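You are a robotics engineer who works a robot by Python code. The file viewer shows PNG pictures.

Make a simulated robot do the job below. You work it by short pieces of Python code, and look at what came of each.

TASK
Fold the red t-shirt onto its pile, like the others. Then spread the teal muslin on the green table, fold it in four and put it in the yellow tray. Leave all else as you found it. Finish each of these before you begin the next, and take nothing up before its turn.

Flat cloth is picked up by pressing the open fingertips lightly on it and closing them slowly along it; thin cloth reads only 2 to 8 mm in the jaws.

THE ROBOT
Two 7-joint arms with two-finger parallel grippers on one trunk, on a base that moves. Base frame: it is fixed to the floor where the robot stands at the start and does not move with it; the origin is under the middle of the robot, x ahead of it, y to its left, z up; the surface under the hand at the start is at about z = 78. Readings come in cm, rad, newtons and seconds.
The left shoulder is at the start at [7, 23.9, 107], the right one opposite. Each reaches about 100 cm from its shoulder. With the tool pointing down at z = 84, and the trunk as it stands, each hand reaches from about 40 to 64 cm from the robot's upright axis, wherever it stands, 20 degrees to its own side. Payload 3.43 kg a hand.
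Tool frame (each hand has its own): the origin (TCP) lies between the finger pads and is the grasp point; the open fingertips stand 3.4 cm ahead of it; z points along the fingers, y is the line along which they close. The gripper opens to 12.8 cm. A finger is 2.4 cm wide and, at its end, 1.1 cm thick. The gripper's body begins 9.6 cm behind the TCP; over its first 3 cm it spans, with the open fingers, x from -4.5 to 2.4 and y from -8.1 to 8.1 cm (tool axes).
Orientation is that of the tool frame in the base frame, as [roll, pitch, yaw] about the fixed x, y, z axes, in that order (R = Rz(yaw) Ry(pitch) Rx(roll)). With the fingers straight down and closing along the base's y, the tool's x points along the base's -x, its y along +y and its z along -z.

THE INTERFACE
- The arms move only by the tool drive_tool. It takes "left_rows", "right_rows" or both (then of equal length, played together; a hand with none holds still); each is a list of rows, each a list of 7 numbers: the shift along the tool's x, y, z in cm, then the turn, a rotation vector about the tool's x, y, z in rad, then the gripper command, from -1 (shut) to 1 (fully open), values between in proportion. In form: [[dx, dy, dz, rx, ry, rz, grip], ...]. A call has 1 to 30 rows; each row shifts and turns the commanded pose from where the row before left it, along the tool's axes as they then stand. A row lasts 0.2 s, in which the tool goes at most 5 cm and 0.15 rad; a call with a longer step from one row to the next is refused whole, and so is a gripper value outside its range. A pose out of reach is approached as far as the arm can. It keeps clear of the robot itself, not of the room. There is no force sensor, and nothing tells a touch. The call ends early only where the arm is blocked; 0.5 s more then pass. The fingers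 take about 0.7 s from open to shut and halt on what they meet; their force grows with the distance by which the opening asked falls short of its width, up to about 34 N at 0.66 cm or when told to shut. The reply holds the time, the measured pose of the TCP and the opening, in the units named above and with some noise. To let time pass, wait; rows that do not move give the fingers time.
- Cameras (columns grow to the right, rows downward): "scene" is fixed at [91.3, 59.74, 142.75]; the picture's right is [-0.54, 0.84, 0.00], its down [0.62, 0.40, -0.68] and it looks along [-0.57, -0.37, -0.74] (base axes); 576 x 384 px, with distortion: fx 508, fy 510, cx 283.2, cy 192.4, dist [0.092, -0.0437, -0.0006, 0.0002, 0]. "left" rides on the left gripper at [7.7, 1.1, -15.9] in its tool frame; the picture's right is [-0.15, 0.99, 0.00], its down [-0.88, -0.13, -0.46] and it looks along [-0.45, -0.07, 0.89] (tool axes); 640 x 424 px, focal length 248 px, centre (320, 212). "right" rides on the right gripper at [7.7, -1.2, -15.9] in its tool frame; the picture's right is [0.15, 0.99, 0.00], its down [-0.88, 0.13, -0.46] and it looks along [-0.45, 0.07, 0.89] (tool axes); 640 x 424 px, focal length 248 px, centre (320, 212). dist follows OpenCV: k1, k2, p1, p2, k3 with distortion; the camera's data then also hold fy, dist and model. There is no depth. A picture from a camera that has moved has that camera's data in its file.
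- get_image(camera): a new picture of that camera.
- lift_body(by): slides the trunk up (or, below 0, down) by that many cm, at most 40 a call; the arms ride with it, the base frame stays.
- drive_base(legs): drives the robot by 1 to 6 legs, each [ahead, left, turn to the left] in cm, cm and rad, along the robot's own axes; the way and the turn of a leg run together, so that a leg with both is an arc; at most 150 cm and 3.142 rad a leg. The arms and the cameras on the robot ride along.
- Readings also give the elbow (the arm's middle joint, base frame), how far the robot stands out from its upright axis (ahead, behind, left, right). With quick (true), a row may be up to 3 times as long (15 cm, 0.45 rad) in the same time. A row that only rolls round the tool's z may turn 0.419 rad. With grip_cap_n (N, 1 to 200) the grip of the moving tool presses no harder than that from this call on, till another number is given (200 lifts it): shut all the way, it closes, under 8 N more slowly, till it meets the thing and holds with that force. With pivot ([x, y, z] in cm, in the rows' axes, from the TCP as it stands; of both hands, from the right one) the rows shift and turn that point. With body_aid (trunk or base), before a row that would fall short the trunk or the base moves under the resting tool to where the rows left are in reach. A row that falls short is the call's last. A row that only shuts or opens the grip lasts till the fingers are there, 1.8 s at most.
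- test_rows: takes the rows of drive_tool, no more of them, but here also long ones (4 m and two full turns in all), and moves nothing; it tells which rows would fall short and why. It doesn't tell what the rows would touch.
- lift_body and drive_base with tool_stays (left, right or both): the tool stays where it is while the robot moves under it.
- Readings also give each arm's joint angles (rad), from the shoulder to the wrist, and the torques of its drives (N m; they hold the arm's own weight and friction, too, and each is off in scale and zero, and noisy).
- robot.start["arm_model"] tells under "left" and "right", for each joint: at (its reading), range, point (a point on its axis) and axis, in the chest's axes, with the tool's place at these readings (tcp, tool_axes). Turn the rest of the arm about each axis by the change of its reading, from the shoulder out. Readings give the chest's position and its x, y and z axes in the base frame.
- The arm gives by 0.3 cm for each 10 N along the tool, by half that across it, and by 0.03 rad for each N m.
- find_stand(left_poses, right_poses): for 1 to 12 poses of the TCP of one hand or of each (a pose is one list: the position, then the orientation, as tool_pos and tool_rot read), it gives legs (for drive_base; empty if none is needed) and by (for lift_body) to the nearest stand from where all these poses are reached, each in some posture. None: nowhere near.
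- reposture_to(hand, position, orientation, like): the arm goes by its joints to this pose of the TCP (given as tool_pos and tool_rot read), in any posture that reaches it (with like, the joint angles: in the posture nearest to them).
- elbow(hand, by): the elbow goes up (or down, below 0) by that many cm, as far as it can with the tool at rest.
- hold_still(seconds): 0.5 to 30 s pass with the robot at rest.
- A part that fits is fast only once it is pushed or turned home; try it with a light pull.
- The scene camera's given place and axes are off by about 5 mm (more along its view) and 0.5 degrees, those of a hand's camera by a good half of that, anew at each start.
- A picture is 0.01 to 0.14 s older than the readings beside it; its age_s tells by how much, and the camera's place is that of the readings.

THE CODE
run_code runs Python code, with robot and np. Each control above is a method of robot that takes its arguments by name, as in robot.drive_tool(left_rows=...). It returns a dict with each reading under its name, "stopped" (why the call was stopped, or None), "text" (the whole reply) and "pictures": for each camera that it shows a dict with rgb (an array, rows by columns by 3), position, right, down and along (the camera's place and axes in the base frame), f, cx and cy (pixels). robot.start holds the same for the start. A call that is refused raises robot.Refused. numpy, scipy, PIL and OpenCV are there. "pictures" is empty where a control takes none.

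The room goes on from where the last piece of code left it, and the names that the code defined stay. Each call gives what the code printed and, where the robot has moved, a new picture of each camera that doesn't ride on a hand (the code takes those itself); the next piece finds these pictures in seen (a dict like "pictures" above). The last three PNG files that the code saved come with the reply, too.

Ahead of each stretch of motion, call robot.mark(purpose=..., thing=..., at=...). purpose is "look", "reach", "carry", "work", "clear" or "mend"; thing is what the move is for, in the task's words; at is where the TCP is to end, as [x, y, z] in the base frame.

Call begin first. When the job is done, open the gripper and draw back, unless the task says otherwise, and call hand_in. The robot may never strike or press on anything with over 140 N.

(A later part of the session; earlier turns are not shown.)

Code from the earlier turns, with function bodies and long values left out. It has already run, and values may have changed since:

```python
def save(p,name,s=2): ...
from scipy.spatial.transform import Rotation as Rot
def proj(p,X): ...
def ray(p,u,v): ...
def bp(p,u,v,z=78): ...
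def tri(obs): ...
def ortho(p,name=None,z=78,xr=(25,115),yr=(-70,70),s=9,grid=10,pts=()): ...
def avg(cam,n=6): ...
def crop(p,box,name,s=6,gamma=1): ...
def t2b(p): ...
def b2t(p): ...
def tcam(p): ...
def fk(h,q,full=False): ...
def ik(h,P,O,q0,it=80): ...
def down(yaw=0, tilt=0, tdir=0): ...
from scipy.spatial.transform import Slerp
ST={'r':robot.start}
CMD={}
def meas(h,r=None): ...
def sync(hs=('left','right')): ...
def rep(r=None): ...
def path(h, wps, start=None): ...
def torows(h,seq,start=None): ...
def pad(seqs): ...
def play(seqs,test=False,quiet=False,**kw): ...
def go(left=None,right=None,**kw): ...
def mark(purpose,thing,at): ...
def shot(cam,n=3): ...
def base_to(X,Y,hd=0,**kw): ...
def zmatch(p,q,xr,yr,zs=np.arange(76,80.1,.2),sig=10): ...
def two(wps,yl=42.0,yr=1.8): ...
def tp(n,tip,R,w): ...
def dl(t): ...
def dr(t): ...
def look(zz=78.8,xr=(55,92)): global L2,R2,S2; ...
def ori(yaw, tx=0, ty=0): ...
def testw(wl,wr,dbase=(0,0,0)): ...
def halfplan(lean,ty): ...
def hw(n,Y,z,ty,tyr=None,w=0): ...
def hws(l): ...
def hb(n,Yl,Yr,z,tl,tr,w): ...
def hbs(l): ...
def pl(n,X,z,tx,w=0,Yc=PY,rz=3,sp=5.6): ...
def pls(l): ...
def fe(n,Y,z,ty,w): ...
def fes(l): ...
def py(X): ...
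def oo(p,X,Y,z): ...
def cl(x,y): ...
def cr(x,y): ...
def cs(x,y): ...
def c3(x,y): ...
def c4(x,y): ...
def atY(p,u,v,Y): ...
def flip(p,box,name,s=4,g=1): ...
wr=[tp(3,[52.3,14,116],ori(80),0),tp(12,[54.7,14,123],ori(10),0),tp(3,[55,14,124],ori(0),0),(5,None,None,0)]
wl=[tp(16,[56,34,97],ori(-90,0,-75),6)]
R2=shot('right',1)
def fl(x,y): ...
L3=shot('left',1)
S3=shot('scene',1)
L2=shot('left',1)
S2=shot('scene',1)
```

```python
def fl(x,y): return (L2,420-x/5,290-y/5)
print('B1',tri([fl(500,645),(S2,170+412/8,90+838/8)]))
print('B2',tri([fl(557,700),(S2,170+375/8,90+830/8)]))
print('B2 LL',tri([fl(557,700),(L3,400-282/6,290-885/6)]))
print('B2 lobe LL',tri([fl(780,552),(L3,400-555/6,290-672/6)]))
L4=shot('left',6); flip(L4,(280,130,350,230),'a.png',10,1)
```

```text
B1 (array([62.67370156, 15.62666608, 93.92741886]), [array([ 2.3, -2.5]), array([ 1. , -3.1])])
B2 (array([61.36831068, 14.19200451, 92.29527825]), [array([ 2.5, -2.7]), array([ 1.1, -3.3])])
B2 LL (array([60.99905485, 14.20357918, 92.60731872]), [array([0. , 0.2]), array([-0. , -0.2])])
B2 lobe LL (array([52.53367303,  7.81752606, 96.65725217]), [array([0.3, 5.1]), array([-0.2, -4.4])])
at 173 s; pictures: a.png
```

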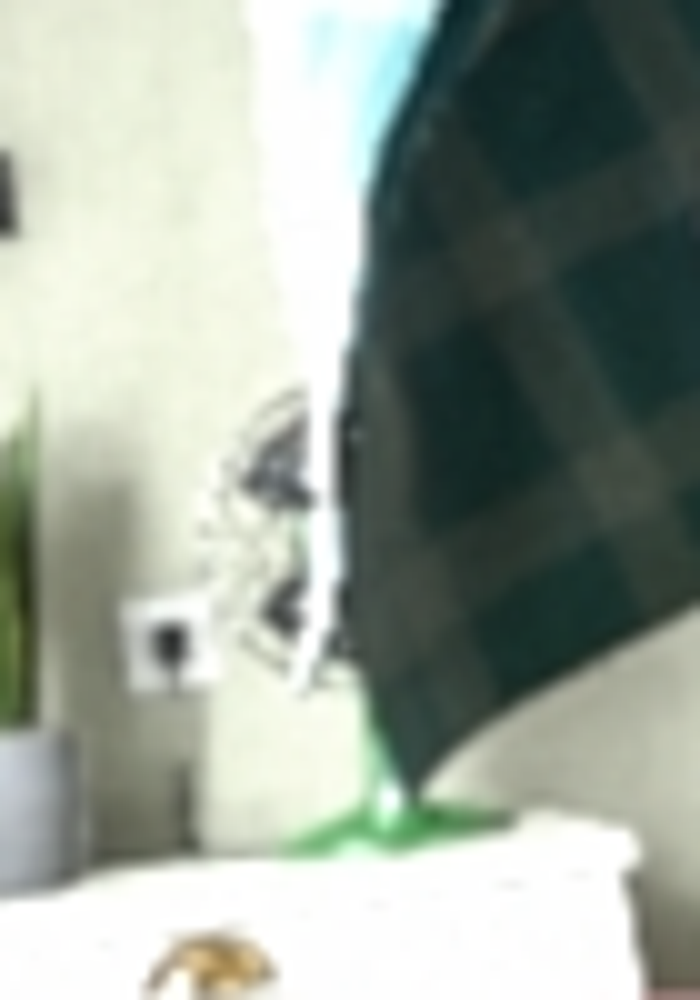

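```python
OG=ori(-90,0,-75)
mark('reach','teal muslin',[63.1,16.7,95.6])
go([tp(7,[63.1,17.6,95.2],OG,3.0)])
L2=shot('left',3); flip(L2,(260,120,380,250),'a.png',7,1); S2=shot('scene',1); crop(S2,(170,120,330,240),'b.png',7,2)
```

```text
left [63.09 20.78 96.12] err [-0.01 -0.11  0.04] rot err [-0.1  0.1 -0. ] w 2.96 q [ 1.06  0.69 -1.31  1.65  2.39 -0.68 -1.32] tq [32.3  2.3 12.4  3.6  0.8  0.4  0. ] elb [ 40.  68. 105.]
right [ 55.02  13.95 127.41] err [ 0.02 -0.05  0.01] rot err [-0.  -0.   0.1] w 0.28 q [ 2.48  0.3  -2.08  1.65  2.42 -1.41  1.05] tq [19.8  0.4  8.  -7.3  0.2  0.1 -0.2] elb [ 36. -14. 154.]
t 174.7 chest [  2.6  19.5 121.8] hd 0.2
at 175 s; pictures: scene, a.png, b.png
```

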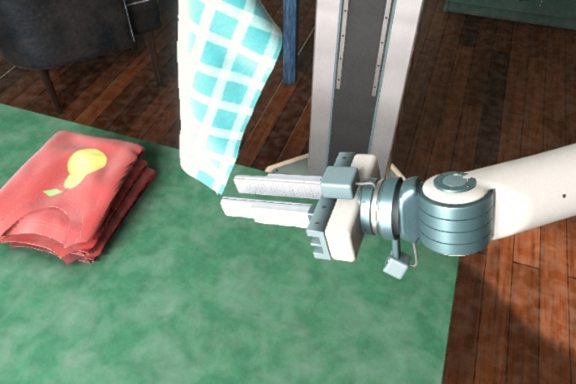

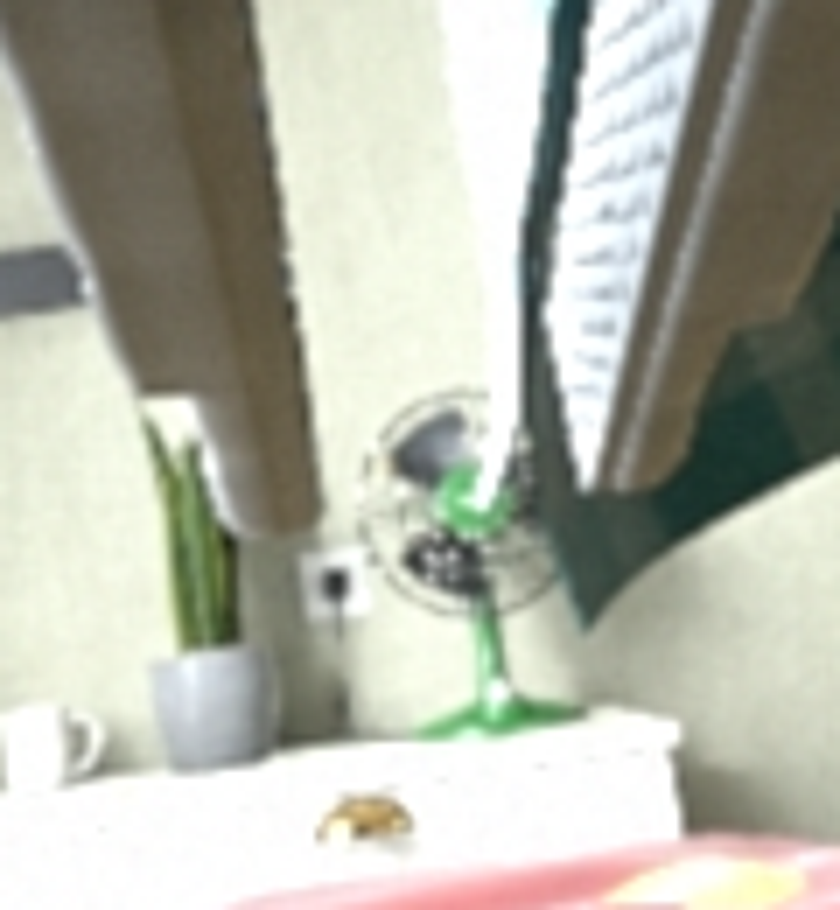

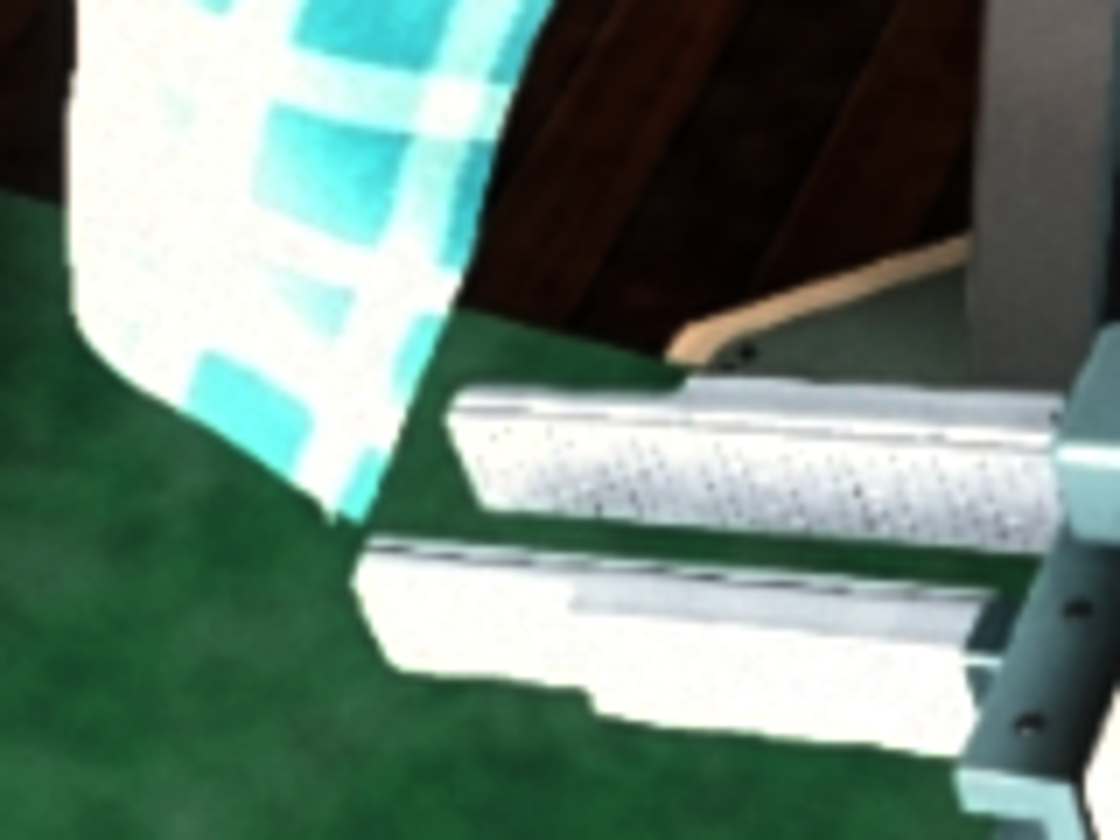

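```python
go([tp(6,[63.25,13.5,94.6],OG,3.0),tp(6,[62.2,13.5,94.6],OG,0),(2,None,None,0)])
L2=shot('left',2); flip(L2,(260,120,380,250),'a.png',7,1); S2=shot('scene',1); crop(S2,(150,100,310,230),'b.png',7,2)
```

```text
left [62.21 16.66 95.48] err [ 0.01 -0.12  0.  ] rot err [-0.1 -0.2 -0. ] w 0.24 q [ 1.07  0.63 -1.36  1.67  2.34 -0.59 -1.28] tq [32.2  2.4 12.6  3.4  0.9  0.3  0. ] elb [ 41.  66. 105.]
right [ 55.02  13.94 127.41] err [ 0.02 -0.06  0.01] rot err [-0.  -0.1  0.1] w 0.28 q [ 2.48  0.3  -2.08  1.65  2.42 -1.41  1.05] tq [19.1  0.2  7.8 -6.8  0.  -0.  -0.1] elb [ 36. -14. 154.]
t 179.0 chest [  2.6  19.5 121.8] hd 0.2
at 179 s; pictures: scene, a.png, b.png
```

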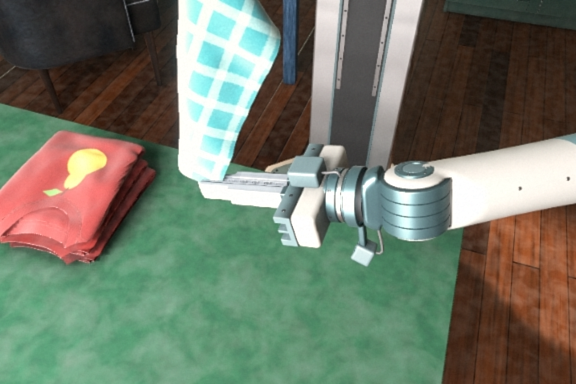

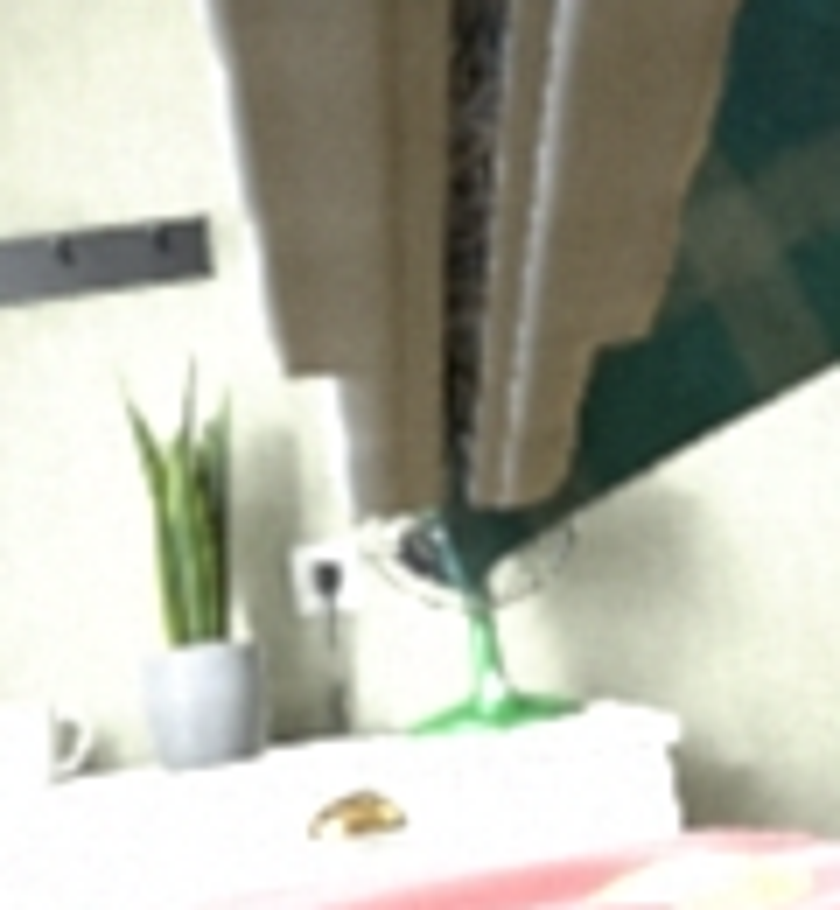

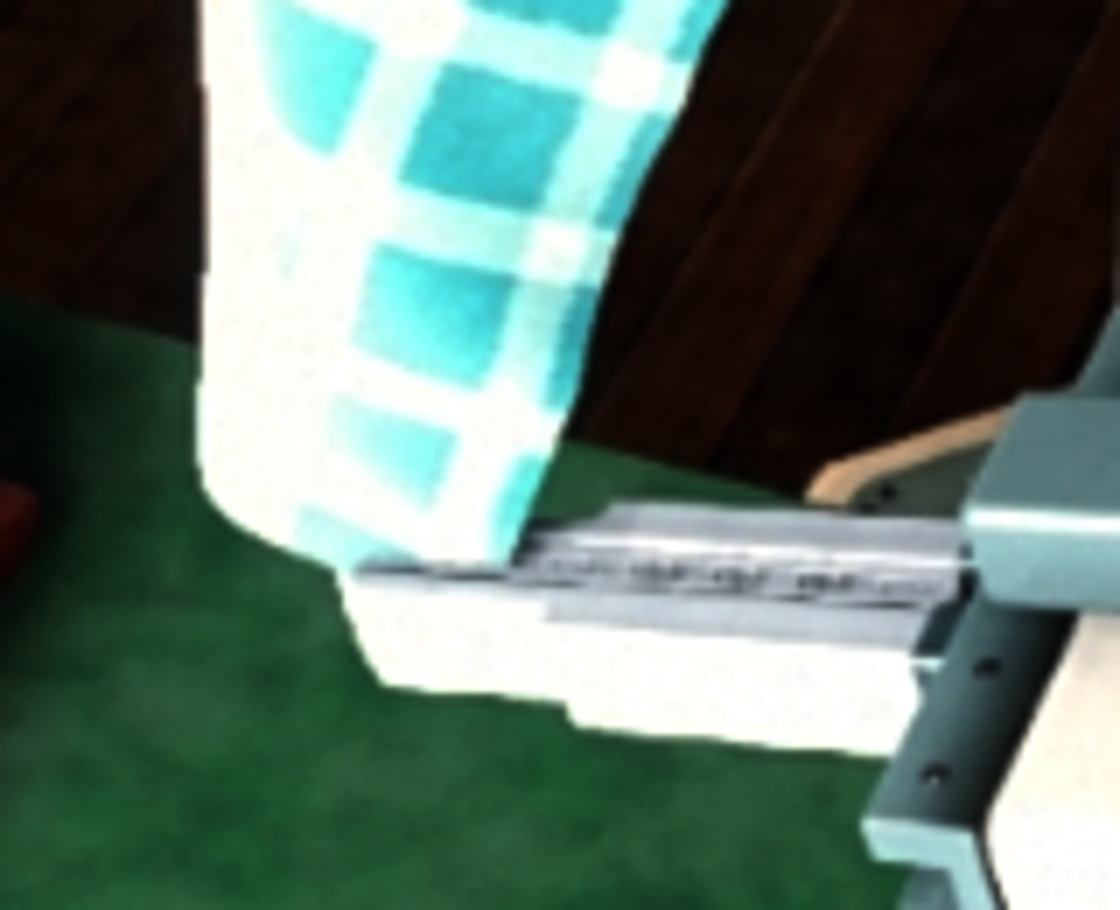

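```python
mark('work','teal muslin',[60,32,122])
wl=[tp(5,[62,22,99],ori(-90,0,-65),0),tp(8,[60,31,110],ori(-90,0,-35),0)]
wr=[tp(5,[55,11,122],ori(0),0),tp(8,[56,5,114],ori(20),0)]
go(wl,wr,test=True); go(wl,wr)
L2=shot('left',1); flip(L2,(200,40,440,290),'a.png',4,.8); S2=shot('scene',1); crop(S2,(100,0,400,260),'b.png',4,1.6)
```

```text
left rows 13 max step 2.06 0.065
right rows 13 max step 1.58 0.044
every row is in reach
left [ 60.    32.84 112.79] err [ 0.   -0.11  0.  ] rot err [ 0.1 -0.  -0.2] w 0.24 q [ 1.82  0.84 -1.63  1.86  2.1  -1.13 -0.62] tq [30.2 -2.2 13.4 -1.2  0.6  0.8 -0.1] elb [ 39.  73. 129.]
right [ 56.06   5.03 117.39] err [ 0.06  0.03 -0.01] rot err [-0.   0.1 -0.1] w 0.28 q [ 2.37  0.51 -2.14  1.87  2.2  -1.3   0.73] tq [19.9 -3.4  8.4 -5.9  0.1 -0.1 -0.2] elb [ 38. -23. 148.]
t 182.6 chest [  2.6  19.6 121.9] hd 0.2
at 183 s; pictures: scene, a.png, b.png
```

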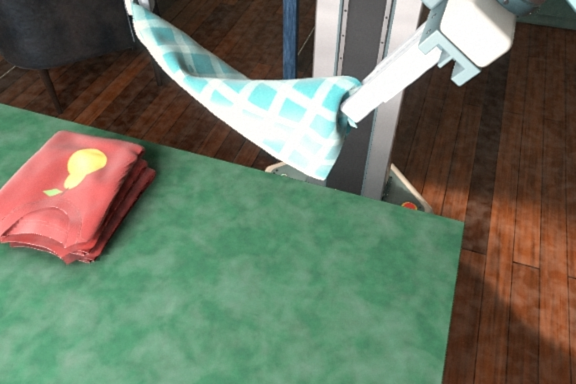

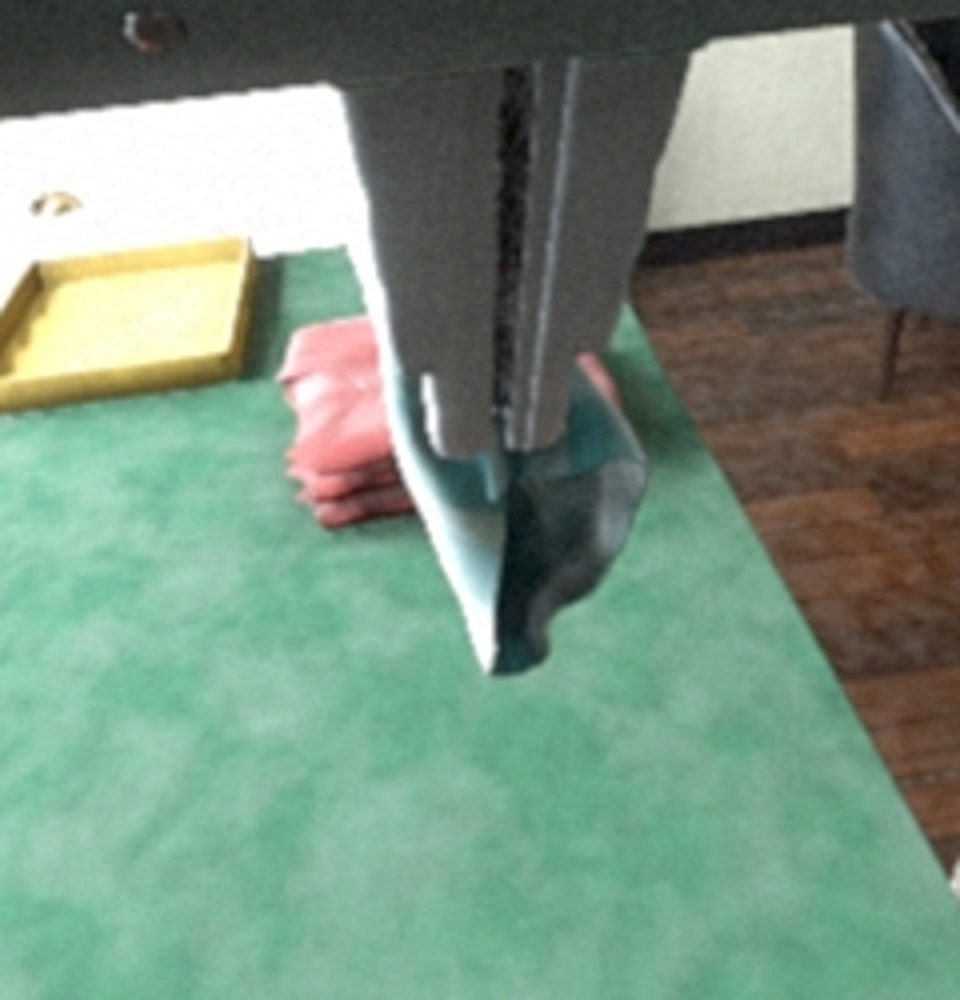

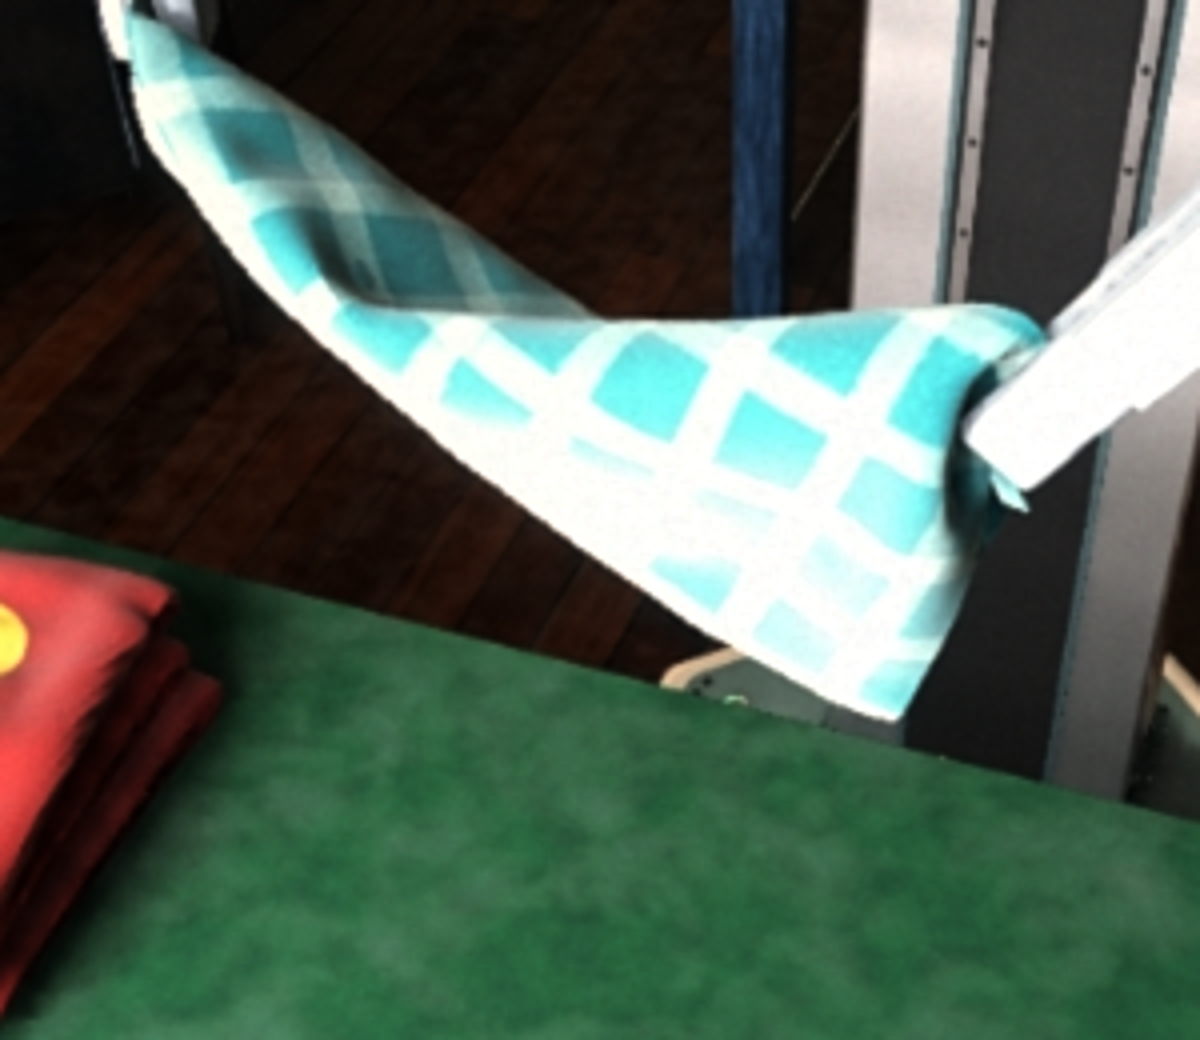

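```python
mark('mend','teal muslin',[52,-3,101])
wl=[tp(10,[51,25,116],ori(-90,0,-15),0)]
wr=[tp(10,[52,9,94],ori(60,0,15),0)]
wr2=[tp(3,[52,8.5,94],ori(66,0,19),4),tp(11,[52,1,99],ori(90,0,72),7)]
go(wl+[(14,None,None,None)],wr+wr2,test=True)
go(wl+[(14,None,None,None)],wr+wr2)
ST['r']=robot.hold_still(seconds=2)
L2=shot('left',1); crop(L2,(230,70,410,250),'a.png',5,.8); S2=shot('scene',1); crop(S2,(220,0,440,260),'b.png',4,1.6); R2=shot('right',1); flip(R2,(200,20,440,290),'c.png',4,.8)
```

```text
left rows 24 max step 1.88 0.035
right rows 24 max step 3.56 0.092
every row is in reach
left [ 51.04  25.71 119.27] err [ 0.04 -0.17 -0.01] rot err [0.1 0.2 0.1] w 0.24 q [ 2.1   0.59 -1.67  1.99  2.1  -1.32 -0.19] tq [28.6 -2.  10.9 -3.4 -0.   0.4 -0. ] elb [ 42.  64. 141.]
right [ 52.03  -2.18 100.01] err [ 0.03  0.05 -0.04] rot err [-0.1 -0.1  0. ] w 7.0 q [ 1.24  1.24 -1.56  1.94  2.72 -0.81 -1.61] tq [15.2  5.4 11.   1.1  0.8  0.  -0.1] elb [ 25. -44. 116.]
t 188.9 chest [  2.5  19.3 121.9] hd 0.2
at 192 s; pictures: scene, a.png, b.png, c.png
```

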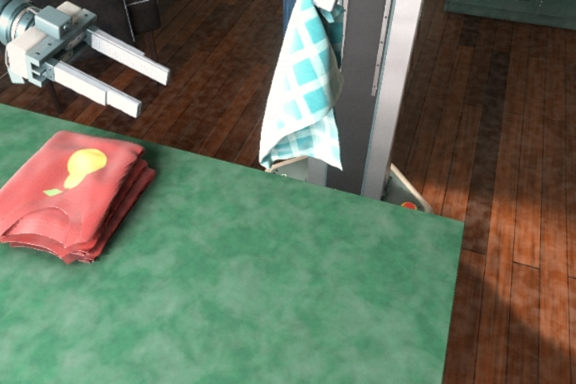

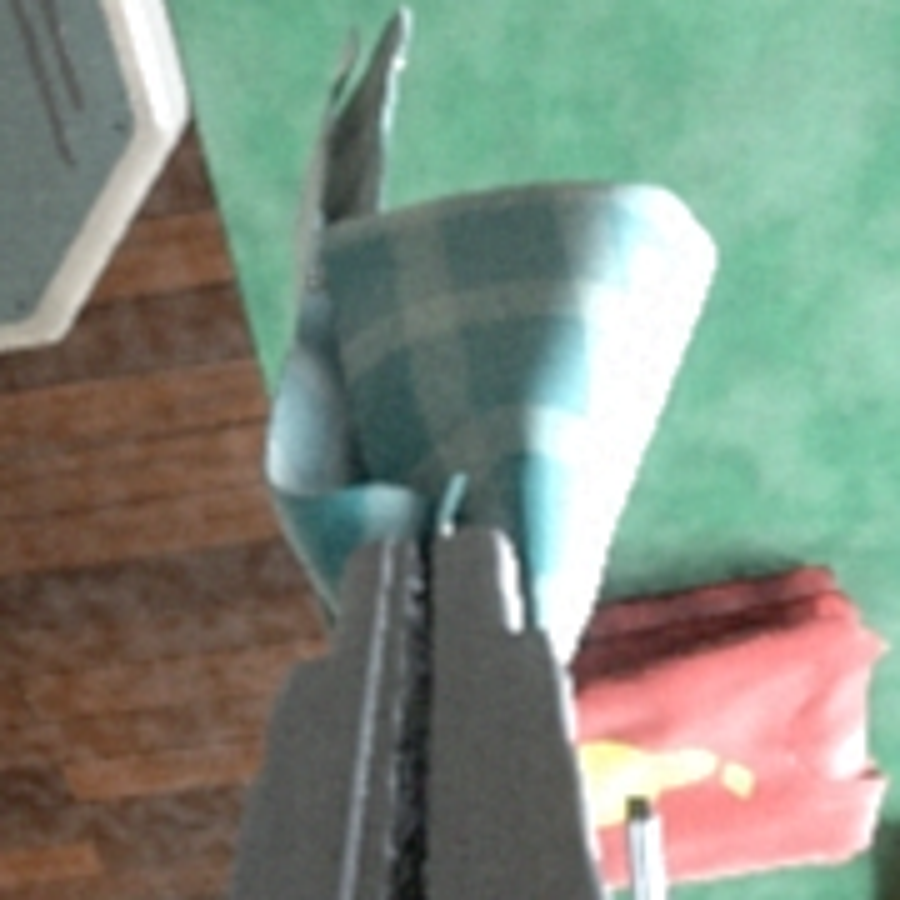

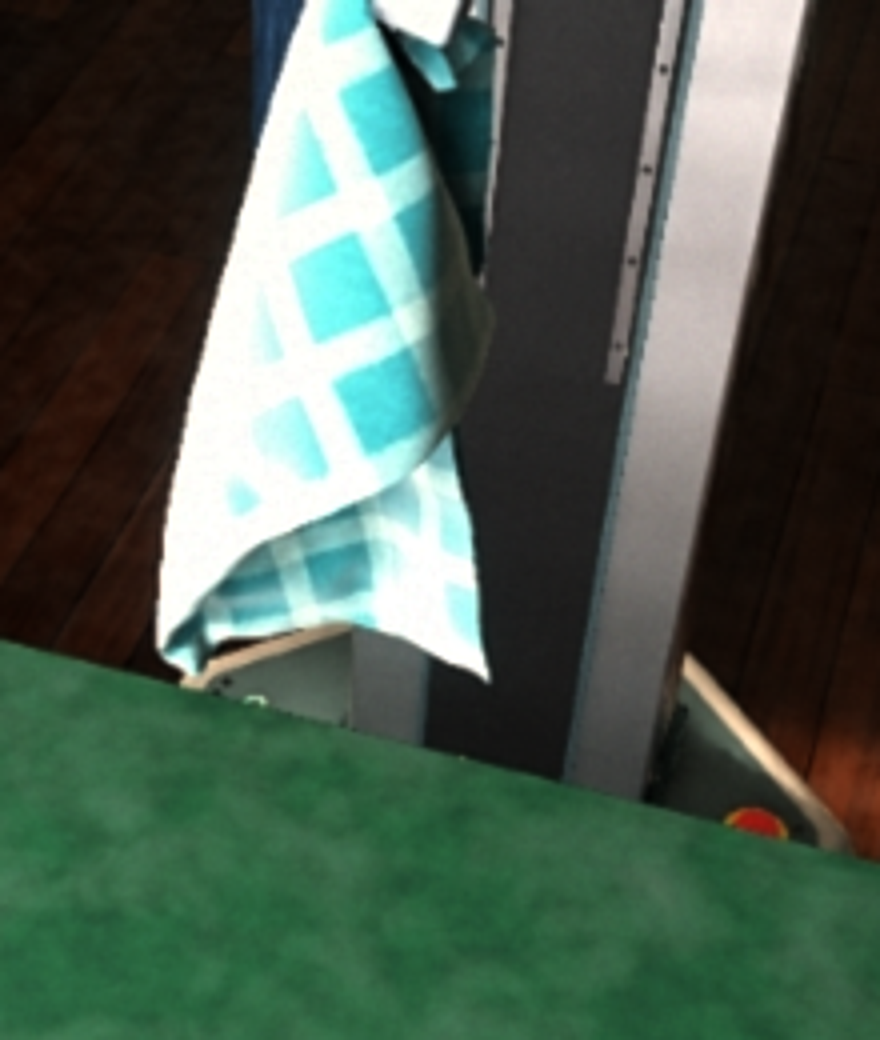

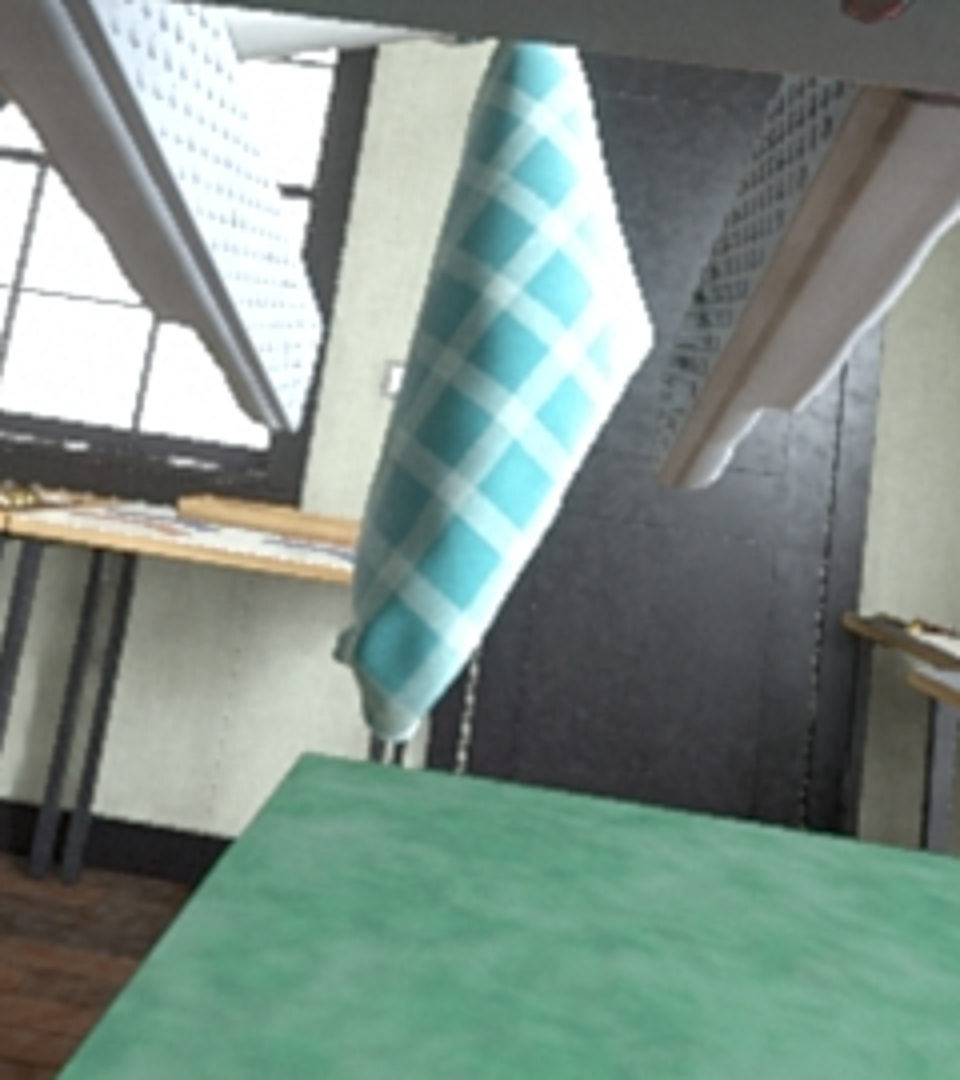

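```python
L2=shot('left',1); S2=shot('scene',1); L3=shot('left',4)
crop(L3,(270,60,340,150),'a.png',11,1); crop(S2,(290,100,370,190),'b.png',10,2.2)
for t in[(355,30),(405,10)]: print(tri([(L2,230+t[0]/5,70+t[1]/5),(S2,220+490/4,682/4)]))
print('M',tri([(R2,440-400/4,290-740/4),(S2,220+195/4,680/4)]))
print('T by R',tri([(R2,440-340/4,290-655/4),(S2,220+490/4,682/4)]))
```

```text
(array([49.40745583, 28.07717232, 89.89303637]), [array([-0.4, -3. ]), array([-2.5, -1.2])])
(array([51.06325591, 28.56332119, 91.50938325]), [array([-0.2, -1.8]), array([-1.4, -0.7])])
M (array([50.30654674, 17.28497285, 87.42639688]), [array([-1.8, -2.4]), array([ 1. , -2.5])])
T by R (array([46.2456333 , 27.9764872 , 87.61723502]), [array([-2.2, -3.2]), array([ 1.3, -4.5])])
at 192 s; pictures: a.png, b.png
```

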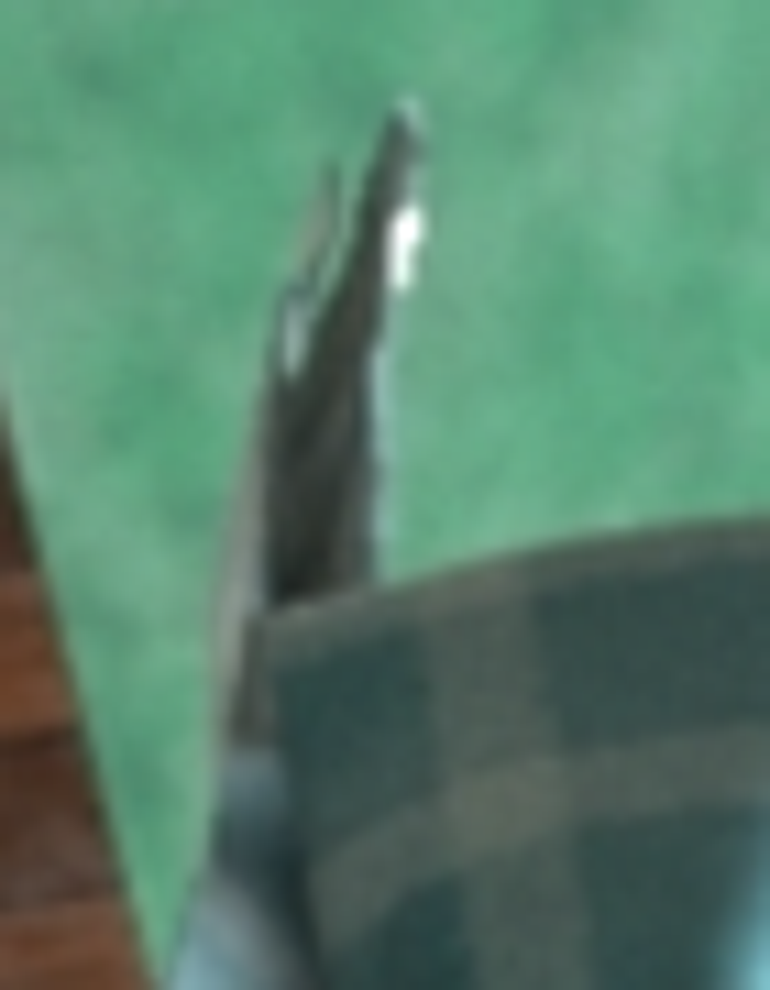

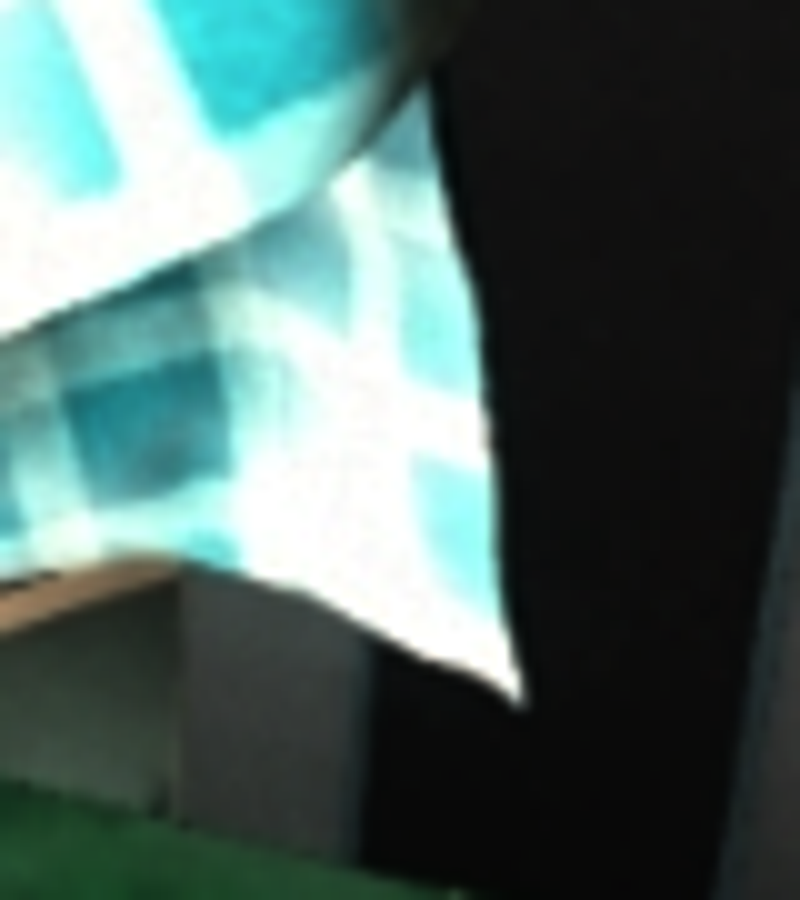

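```python
def l5(x,y): return (L2,230+x/5,70+y/5)
def s4(x,y): return (S2,220+x/4,y/4)
pL,RLm=meas('left'); tipL=pL+3.4*RLm[:,2]
for nm,a,b in[('B2 tip',(462,478),(445,88)),('turn',(280,490),(497,35)),('low',(295,345),(487,270))]:
    X,e=tri([l5(*a),s4(*b)]); print(nm,X.round(1),e,'tool',(RLm.T@(X-tipL)).round(1))
def rollz(R,a): return R@Rot.from_euler('z',np.radians(a)).as_matrix()
for nm,Rg,Rm,Rf in[('below',ori(0,80),ori(-45,60),ori(-80,40)),('top',ori(180,80),ori(135,60),ori(90,40))]:
    wl=[tp(1,[62,22,116],ori(-45),0),tp(1,[72,20,116],ori(0),0),tp(1,[72,20,116],ori(0),0),tp(1,[72,28,116],ori(35,20,-15),0),tp(1,[75,36,112],ori(70,30,-30),0),tp(1,[52,36,80],ori(70,30,-30),0)]
    R0=meas('right')[1]; Rh=Slerp([0,1],Rot.from_matrix([R0,Rg]))(.5).as_matrix()
    wr=[tp(1,[54,6,106],Rh,3),tp(1,[60,17,113],Rg,3),tp(1,[72,17,112.5],Rg,3),tp(1,[72,12,114],Rm,0),tp(1,[75,10,112],Rf,0),tp(1,[52,10,80],Rf,0)]
    print(nm,np.degrees(Rot.from_matrix(R0.T@Rg).magnitude()),testw(wl,wr))
```

```text
B2 tip [ 51.4  25.6 113.7] [array([0.1, 1. ]), array([0.6, 0.5])] tool [1.3 0.5 2.1]
turn [ 48.3  26.1 113.8] [array([-0. , -0.4]), array([-0.2, -0.2])] tool [ 1.8 -2.7  1.8]
low [ 48.   26.  106.3] [array([-0.5, -5.8]), array([-3.9, -2.9])] tool [ 3.6 -2.9  9.1]
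below 90.24085447587302 right hand would fall short: row 1, 2, 3, 4, 5, 6 (row 1: joint 4 at its end (1 is at the shoulder); short by 1.1 cm and 0.087 rad; another posture of the arm reaches the last pose; with body_aid the robot looks for a place from which the rows are in reach)
top 160.16014521343 right hand would fall short: row 2 (row 2: joint 4 at its end (1 is at the shoulder); short by 10.8 cm and 1.1 rad; another posture of the arm reaches the last pose; with body_aid the robot looks for a place from which the rows are in reach)
at 192 s; pictures: scene
```

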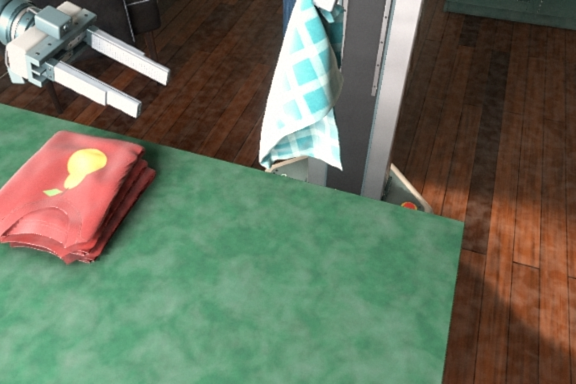

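```python
def chain(R0,p0,items,k=3):
    out=[]
    for p,R,w in items:
        sl=Slerp([0,1],Rot.from_matrix([R0,R]))
        for i in range(1,k+1):
            out.append(tp(1,np.array(p0)+(np.array(p)-p0)*i/k,sl(i/k).as_matrix(),w))
        R0,p0=R,np.array(p,float)
    return out
def tipof(h): p,R=CMD[h]; return p+3.4*R[:,2]
for phi,c in[(0,(78,18)),(15,(78,18)),(30,(76,20)),(45,(72,22))]:
  for cam in('below','top'):
    u=np.array([np.cos(np.radians(phi)),np.sin(np.radians(phi)),0]); C=np.array([*c,116.])
    OLc=down(phi,15,phi); Rg=down(phi+(0 if cam=='below' else 180),80,phi)
    G=C+OLc@[0,-2.7,3.2]
    Rf=ori(-80,45) if cam=='below' else ori(90,45)
    wl=chain(CMD['left'][1],tipof('left'),[(C,OLc,0),(C,OLc,0),([76,36,112],ori(60,30,-30),0),([52,36,80],ori(60,30,-30),0)])
    wr=chain(CMD['right'][1],tipof('right'),[(G-8*u,Rg,3),(G,Rg,3),([76,10,112],Rf,0),([52,10,80],Rf,0)])
    try: print(phi,cam,testw(wl,wr)[:420])
    except robot.Refused as e: print(phi,cam,e)
```

```text
0 below every row is in reach
0 top every row is in reach
15 below every row is in reach
15 top every row is in reach
30 below right hand would fall short: row 7, 8, 9, 10, 11, 12 (row 7: joint 3, 5 at its end (1 is at the shoulder); short by 2.0 cm and 0.611 rad; another posture of the arm reaches the last pose; with body_aid the robot looks for a place from which the rows are in reach)
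30 top every row is in reach
45 below right hand would fall short: row 7, 8, 9, 10, 11, 12 (row 7: joint 3, 5 at its end (1 is at the shoulder); short by 0.9 cm and 0.244 rad; another posture of the arm reaches the last pose; with body_aid the robot looks for a place from which the rows are in reach)
45 top every row is in reach
at 192 s; pictures: scene
```

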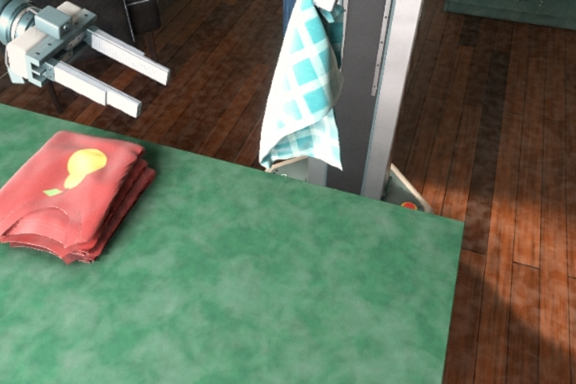

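```python
phi=15; u=np.array([np.cos(np.radians(phi)),np.sin(np.radians(phi)),0]); C=np.array([78,18,116.])
OLc=down(phi,15,phi); Rg=down(phi+180,80,phi); G=C+OLc@[1.8,-2.7,3.2]
Rh=Slerp([0,1],Rot.from_matrix([CMD['right'][1],Rg]))(.5).as_matrix()
wl=[tp(3,[53,24.5,116],down(-80,15,-80),0),tp(16,[76,18.5,116],down(5,15,5),0),tp(4,C,OLc,0),(3,None,None,None)]
wr=[tp(12,[59,5,105],Rh,4),tp(14,G-6*u+[0,0,1],Rg,3)]
go(wl,wr,test=True)
mark('mend','teal muslin',wr[-1][1])
go(wl,wr)
ST['r']=robot.hold_still(seconds=2)
L2=shot('left',2); crop(L2,(250,100,390,240),'a.png',7,.8); S2=shot('scene',1); R2=shot('right',2); crop(R2,(250,110,390,250),'b.png',7,.8)
```

```text
left rows 26 max step 1.8 0.093
right rows 26 max step 1.32 0.119
every row is in reach
left [ 77.16  17.65 119.18] err [ 0.01 -0.12 -0.1 ] rot err [ 0.1  0.  -0.1] w 0.24 q [ 2.1  -0.01 -2.04  1.01  2.02 -1.4   1.15] tq [38.9  3.   8.1 -4.3 -0.4  0.2  0. ] elb [ 47.  40. 142.]
right [ 68.8   12.81 113.99] err [ 0.01  0.07 -0.04] rot err [0.  0.  0.1] w 3.04 q [ 1.78  0.58 -1.95  2.29  0.09 -1.37 -1.29] tq [21.2 -1.4 10.  -1.4 -1.  -0.4 -0.3] elb [ 46. -25. 129.]
t 197.7 chest [  2.7  19.4 122. ] hd 0.2
at 200 s; pictures: scene, a.png, b.png
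```

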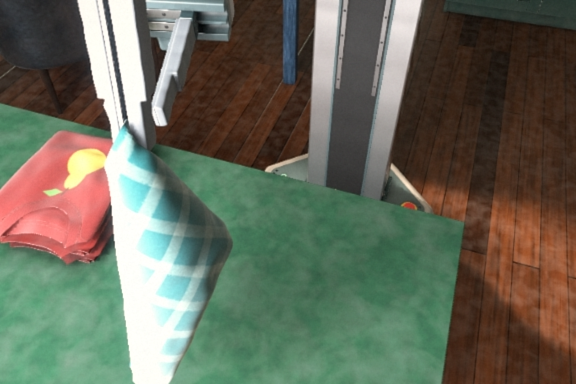

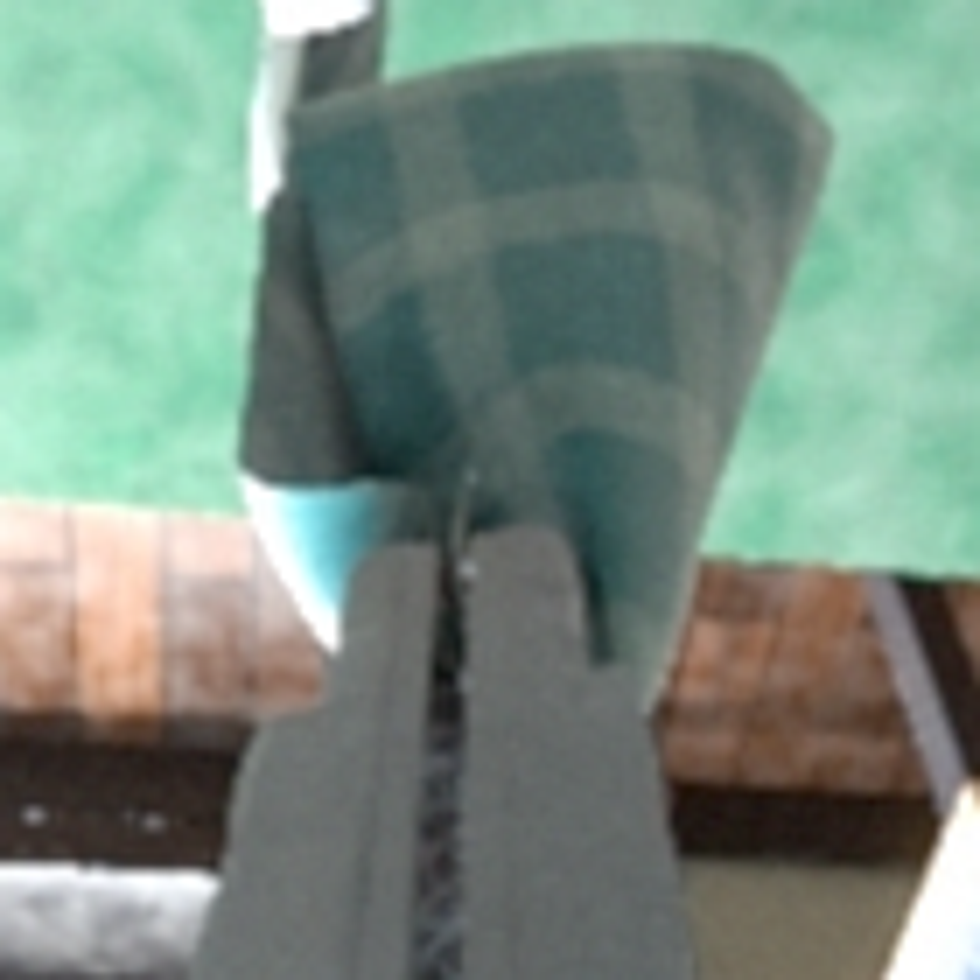

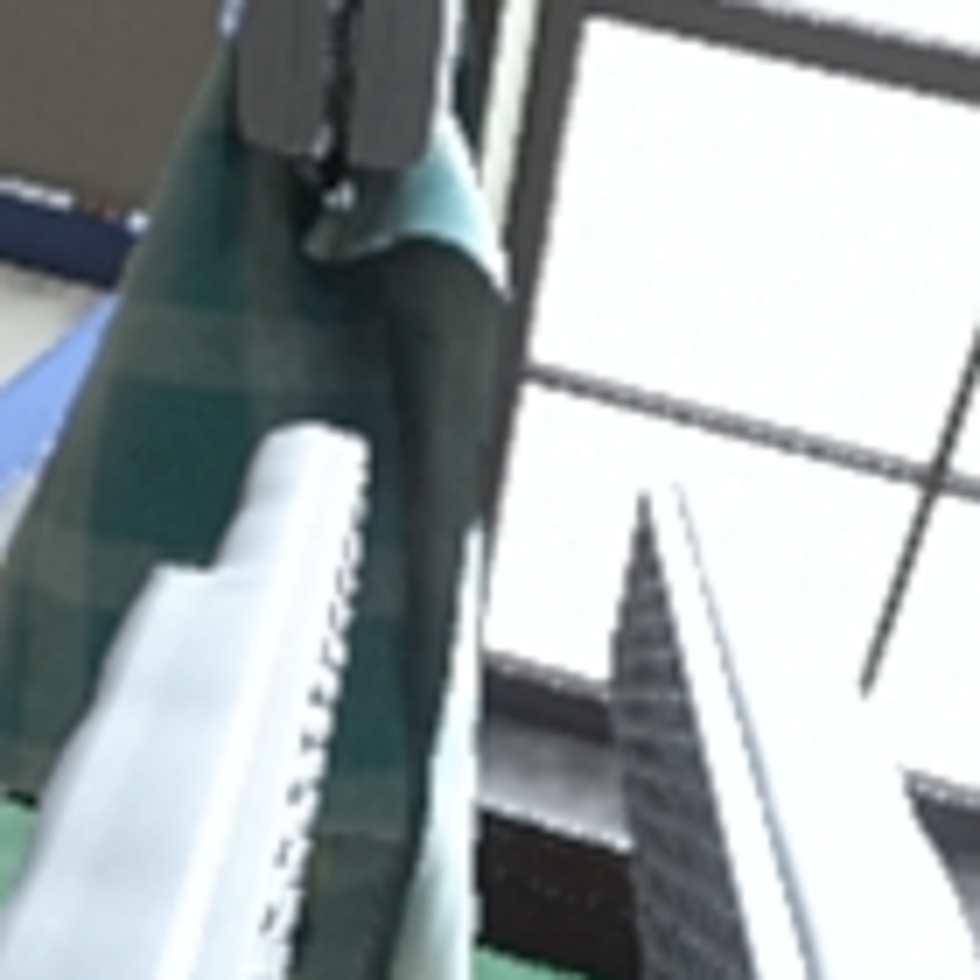

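```python
def l7(x,y): return (L2,250+x/7,100+y/7)
def r7(x,y): return (R2,250+x/7,110+y/7)
pR,RRm=meas('right'); tipR=pR+3.4*RRm[:,2]
for nm,a,b in[('tip',(470,470),(305,245)),('turn',(243,475),(508,300)),('arch',(370,480),(410,238))]:
    X,e=tri([l7(*a),r7(*b)]); print(nm,X.round(2),e,'in right tool',(RRm.T@(X-tipR)).round(2))
# follow the edge: for points on it in the right picture find the depth at which they fall on the edge in the left picture
def on_curve(pa,ua,pb,poly):
    best=None; d=ray(pa,*ua); poly=np.array(poly,float)
    pts=np.vstack([np.linspace(poly[i],poly[i+1],30) for i in range(len(poly)-1)])
    for q in pts:
        X,e=tri([(pa,*ua),(pb,*q)]); s=np.abs(e).sum()
        if best is None or s<best[0]: best=(s,X)
    return best
edgeL=[l7(*k)[1:] for k in[(240,470),(250,340),(265,205),(285,185)]]
coneL=[l7(*k)[1:] for k in[(372,470),(335,350),(305,200),(297,120)]]
for b in[(500,380),(490,450),(475,530)]:
    s,X=on_curve(R2,r7(*b)[1:],L2,edgeL); print('edge',b,round(s,1),X.round(2),(RRm.T@(X-tipR)).round(2))
for b in[(392,320),(400,450),(408,600)]:
    s,X=on_curve(R2,r7(*b)[1:],L2,coneL); print('cone',b,round(s,1),X.round(2),(RRm.T@(X-tipR)).round(2))
R3=shot('right',8); crop(R3,(270,110,350,260),'a.png',8,.55)
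```

```text
tip [ 76.5   17.66 114.78] [array([ 1.9, -0.7]), array([ 1.7, -0.1])] in right tool [ 2.27 -2.71  5.05]
turn [ 77.06  14.9  114.48] [array([ 0.9, -0.3]), array([ 0.8, -0.1])] in right tool [1.95 0.1  4.92]
arch [ 76.57  16.34 115.19] [array([ 0.2, -0.1]), array([ 0.2, -0. ])] in right tool [ 2.62 -1.42  4.7 ]
edge (500, 380) 0.0 [ 76.49  14.79 113.51] [0.89 0.06 4.51]
edge (490, 450) 0.0 [ 76.47  14.76 112.41] [-0.2   0.08  4.69]
edge (475, 530) 0.2 [ 76.35  14.76 111.12] [-1.49  0.05  4.79]
cone (392, 320) 0.0 [ 72.85  15.39 115.7 ] [ 2.46 -1.48  0.83]
cone (400, 450) 0.0 [ 73.76  15.35 113.54] [ 0.49 -1.2   2.06]
cone (408, 600) 0.0 [ 74.93  15.27 110.54] [-2.27 -0.81  3.67]
at 200 s; pictures: a.png
```

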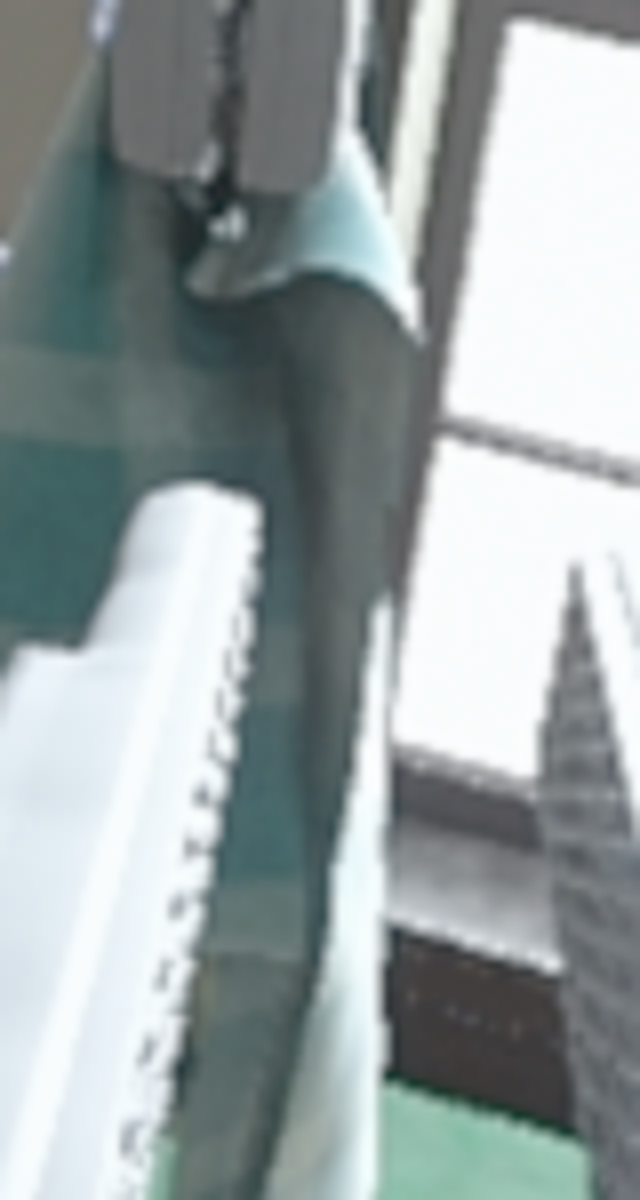

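```python
t0=tipof('right'); Rg=CMD['right'][1]
def rt(x,y,z): return t0+Rg@[x,y,z]
wr=[tp(4,rt(.55,1.0,3),Rg,2.8),tp(5,rt(.55,1.0,6.6),Rg,2.8)]
go(None,wr+[tp(5,rt(.55,-.15,6.6),Rg,0)],test=True)
mark('mend','teal muslin',wr[-1][1])
go(None,wr)
L2=shot('left',2); crop(L2,(250,100,390,240),'a.png',7,.8); R2=shot('right',2); crop(R2,(250,110,390,250),'b.png',7,.7)
```

```text
right rows 14 max step 0.94 0.0
every row is in reach
left [ 77.13  17.63 119.22] err [-0.02 -0.14 -0.06] rot err [ 0.1 -0.1 -0.1] w 0.24 q [ 2.1  -0.01 -2.04  1.01  2.02 -1.4   1.15] tq [38.1  3.   7.7 -4.5 -0.4  0.   0. ] elb [ 47.  40. 142.]
right [ 75.49  13.52 113.42] err [ 0.07  0.04 -0.01] rot err [ 0.1  0.  -0. ] w 2.88 q [ 1.77  0.55 -1.95  2.08  0.08 -1.2  -1.29] tq [23.2 -1.6 10.4 -1.6 -1.  -0.3 -0.2] elb [ 47. -24. 128.]
t 202.7 chest [  2.7  19.3 121.9] hd 0.2
at 205 s; pictures: scene, a.png, b.png
```

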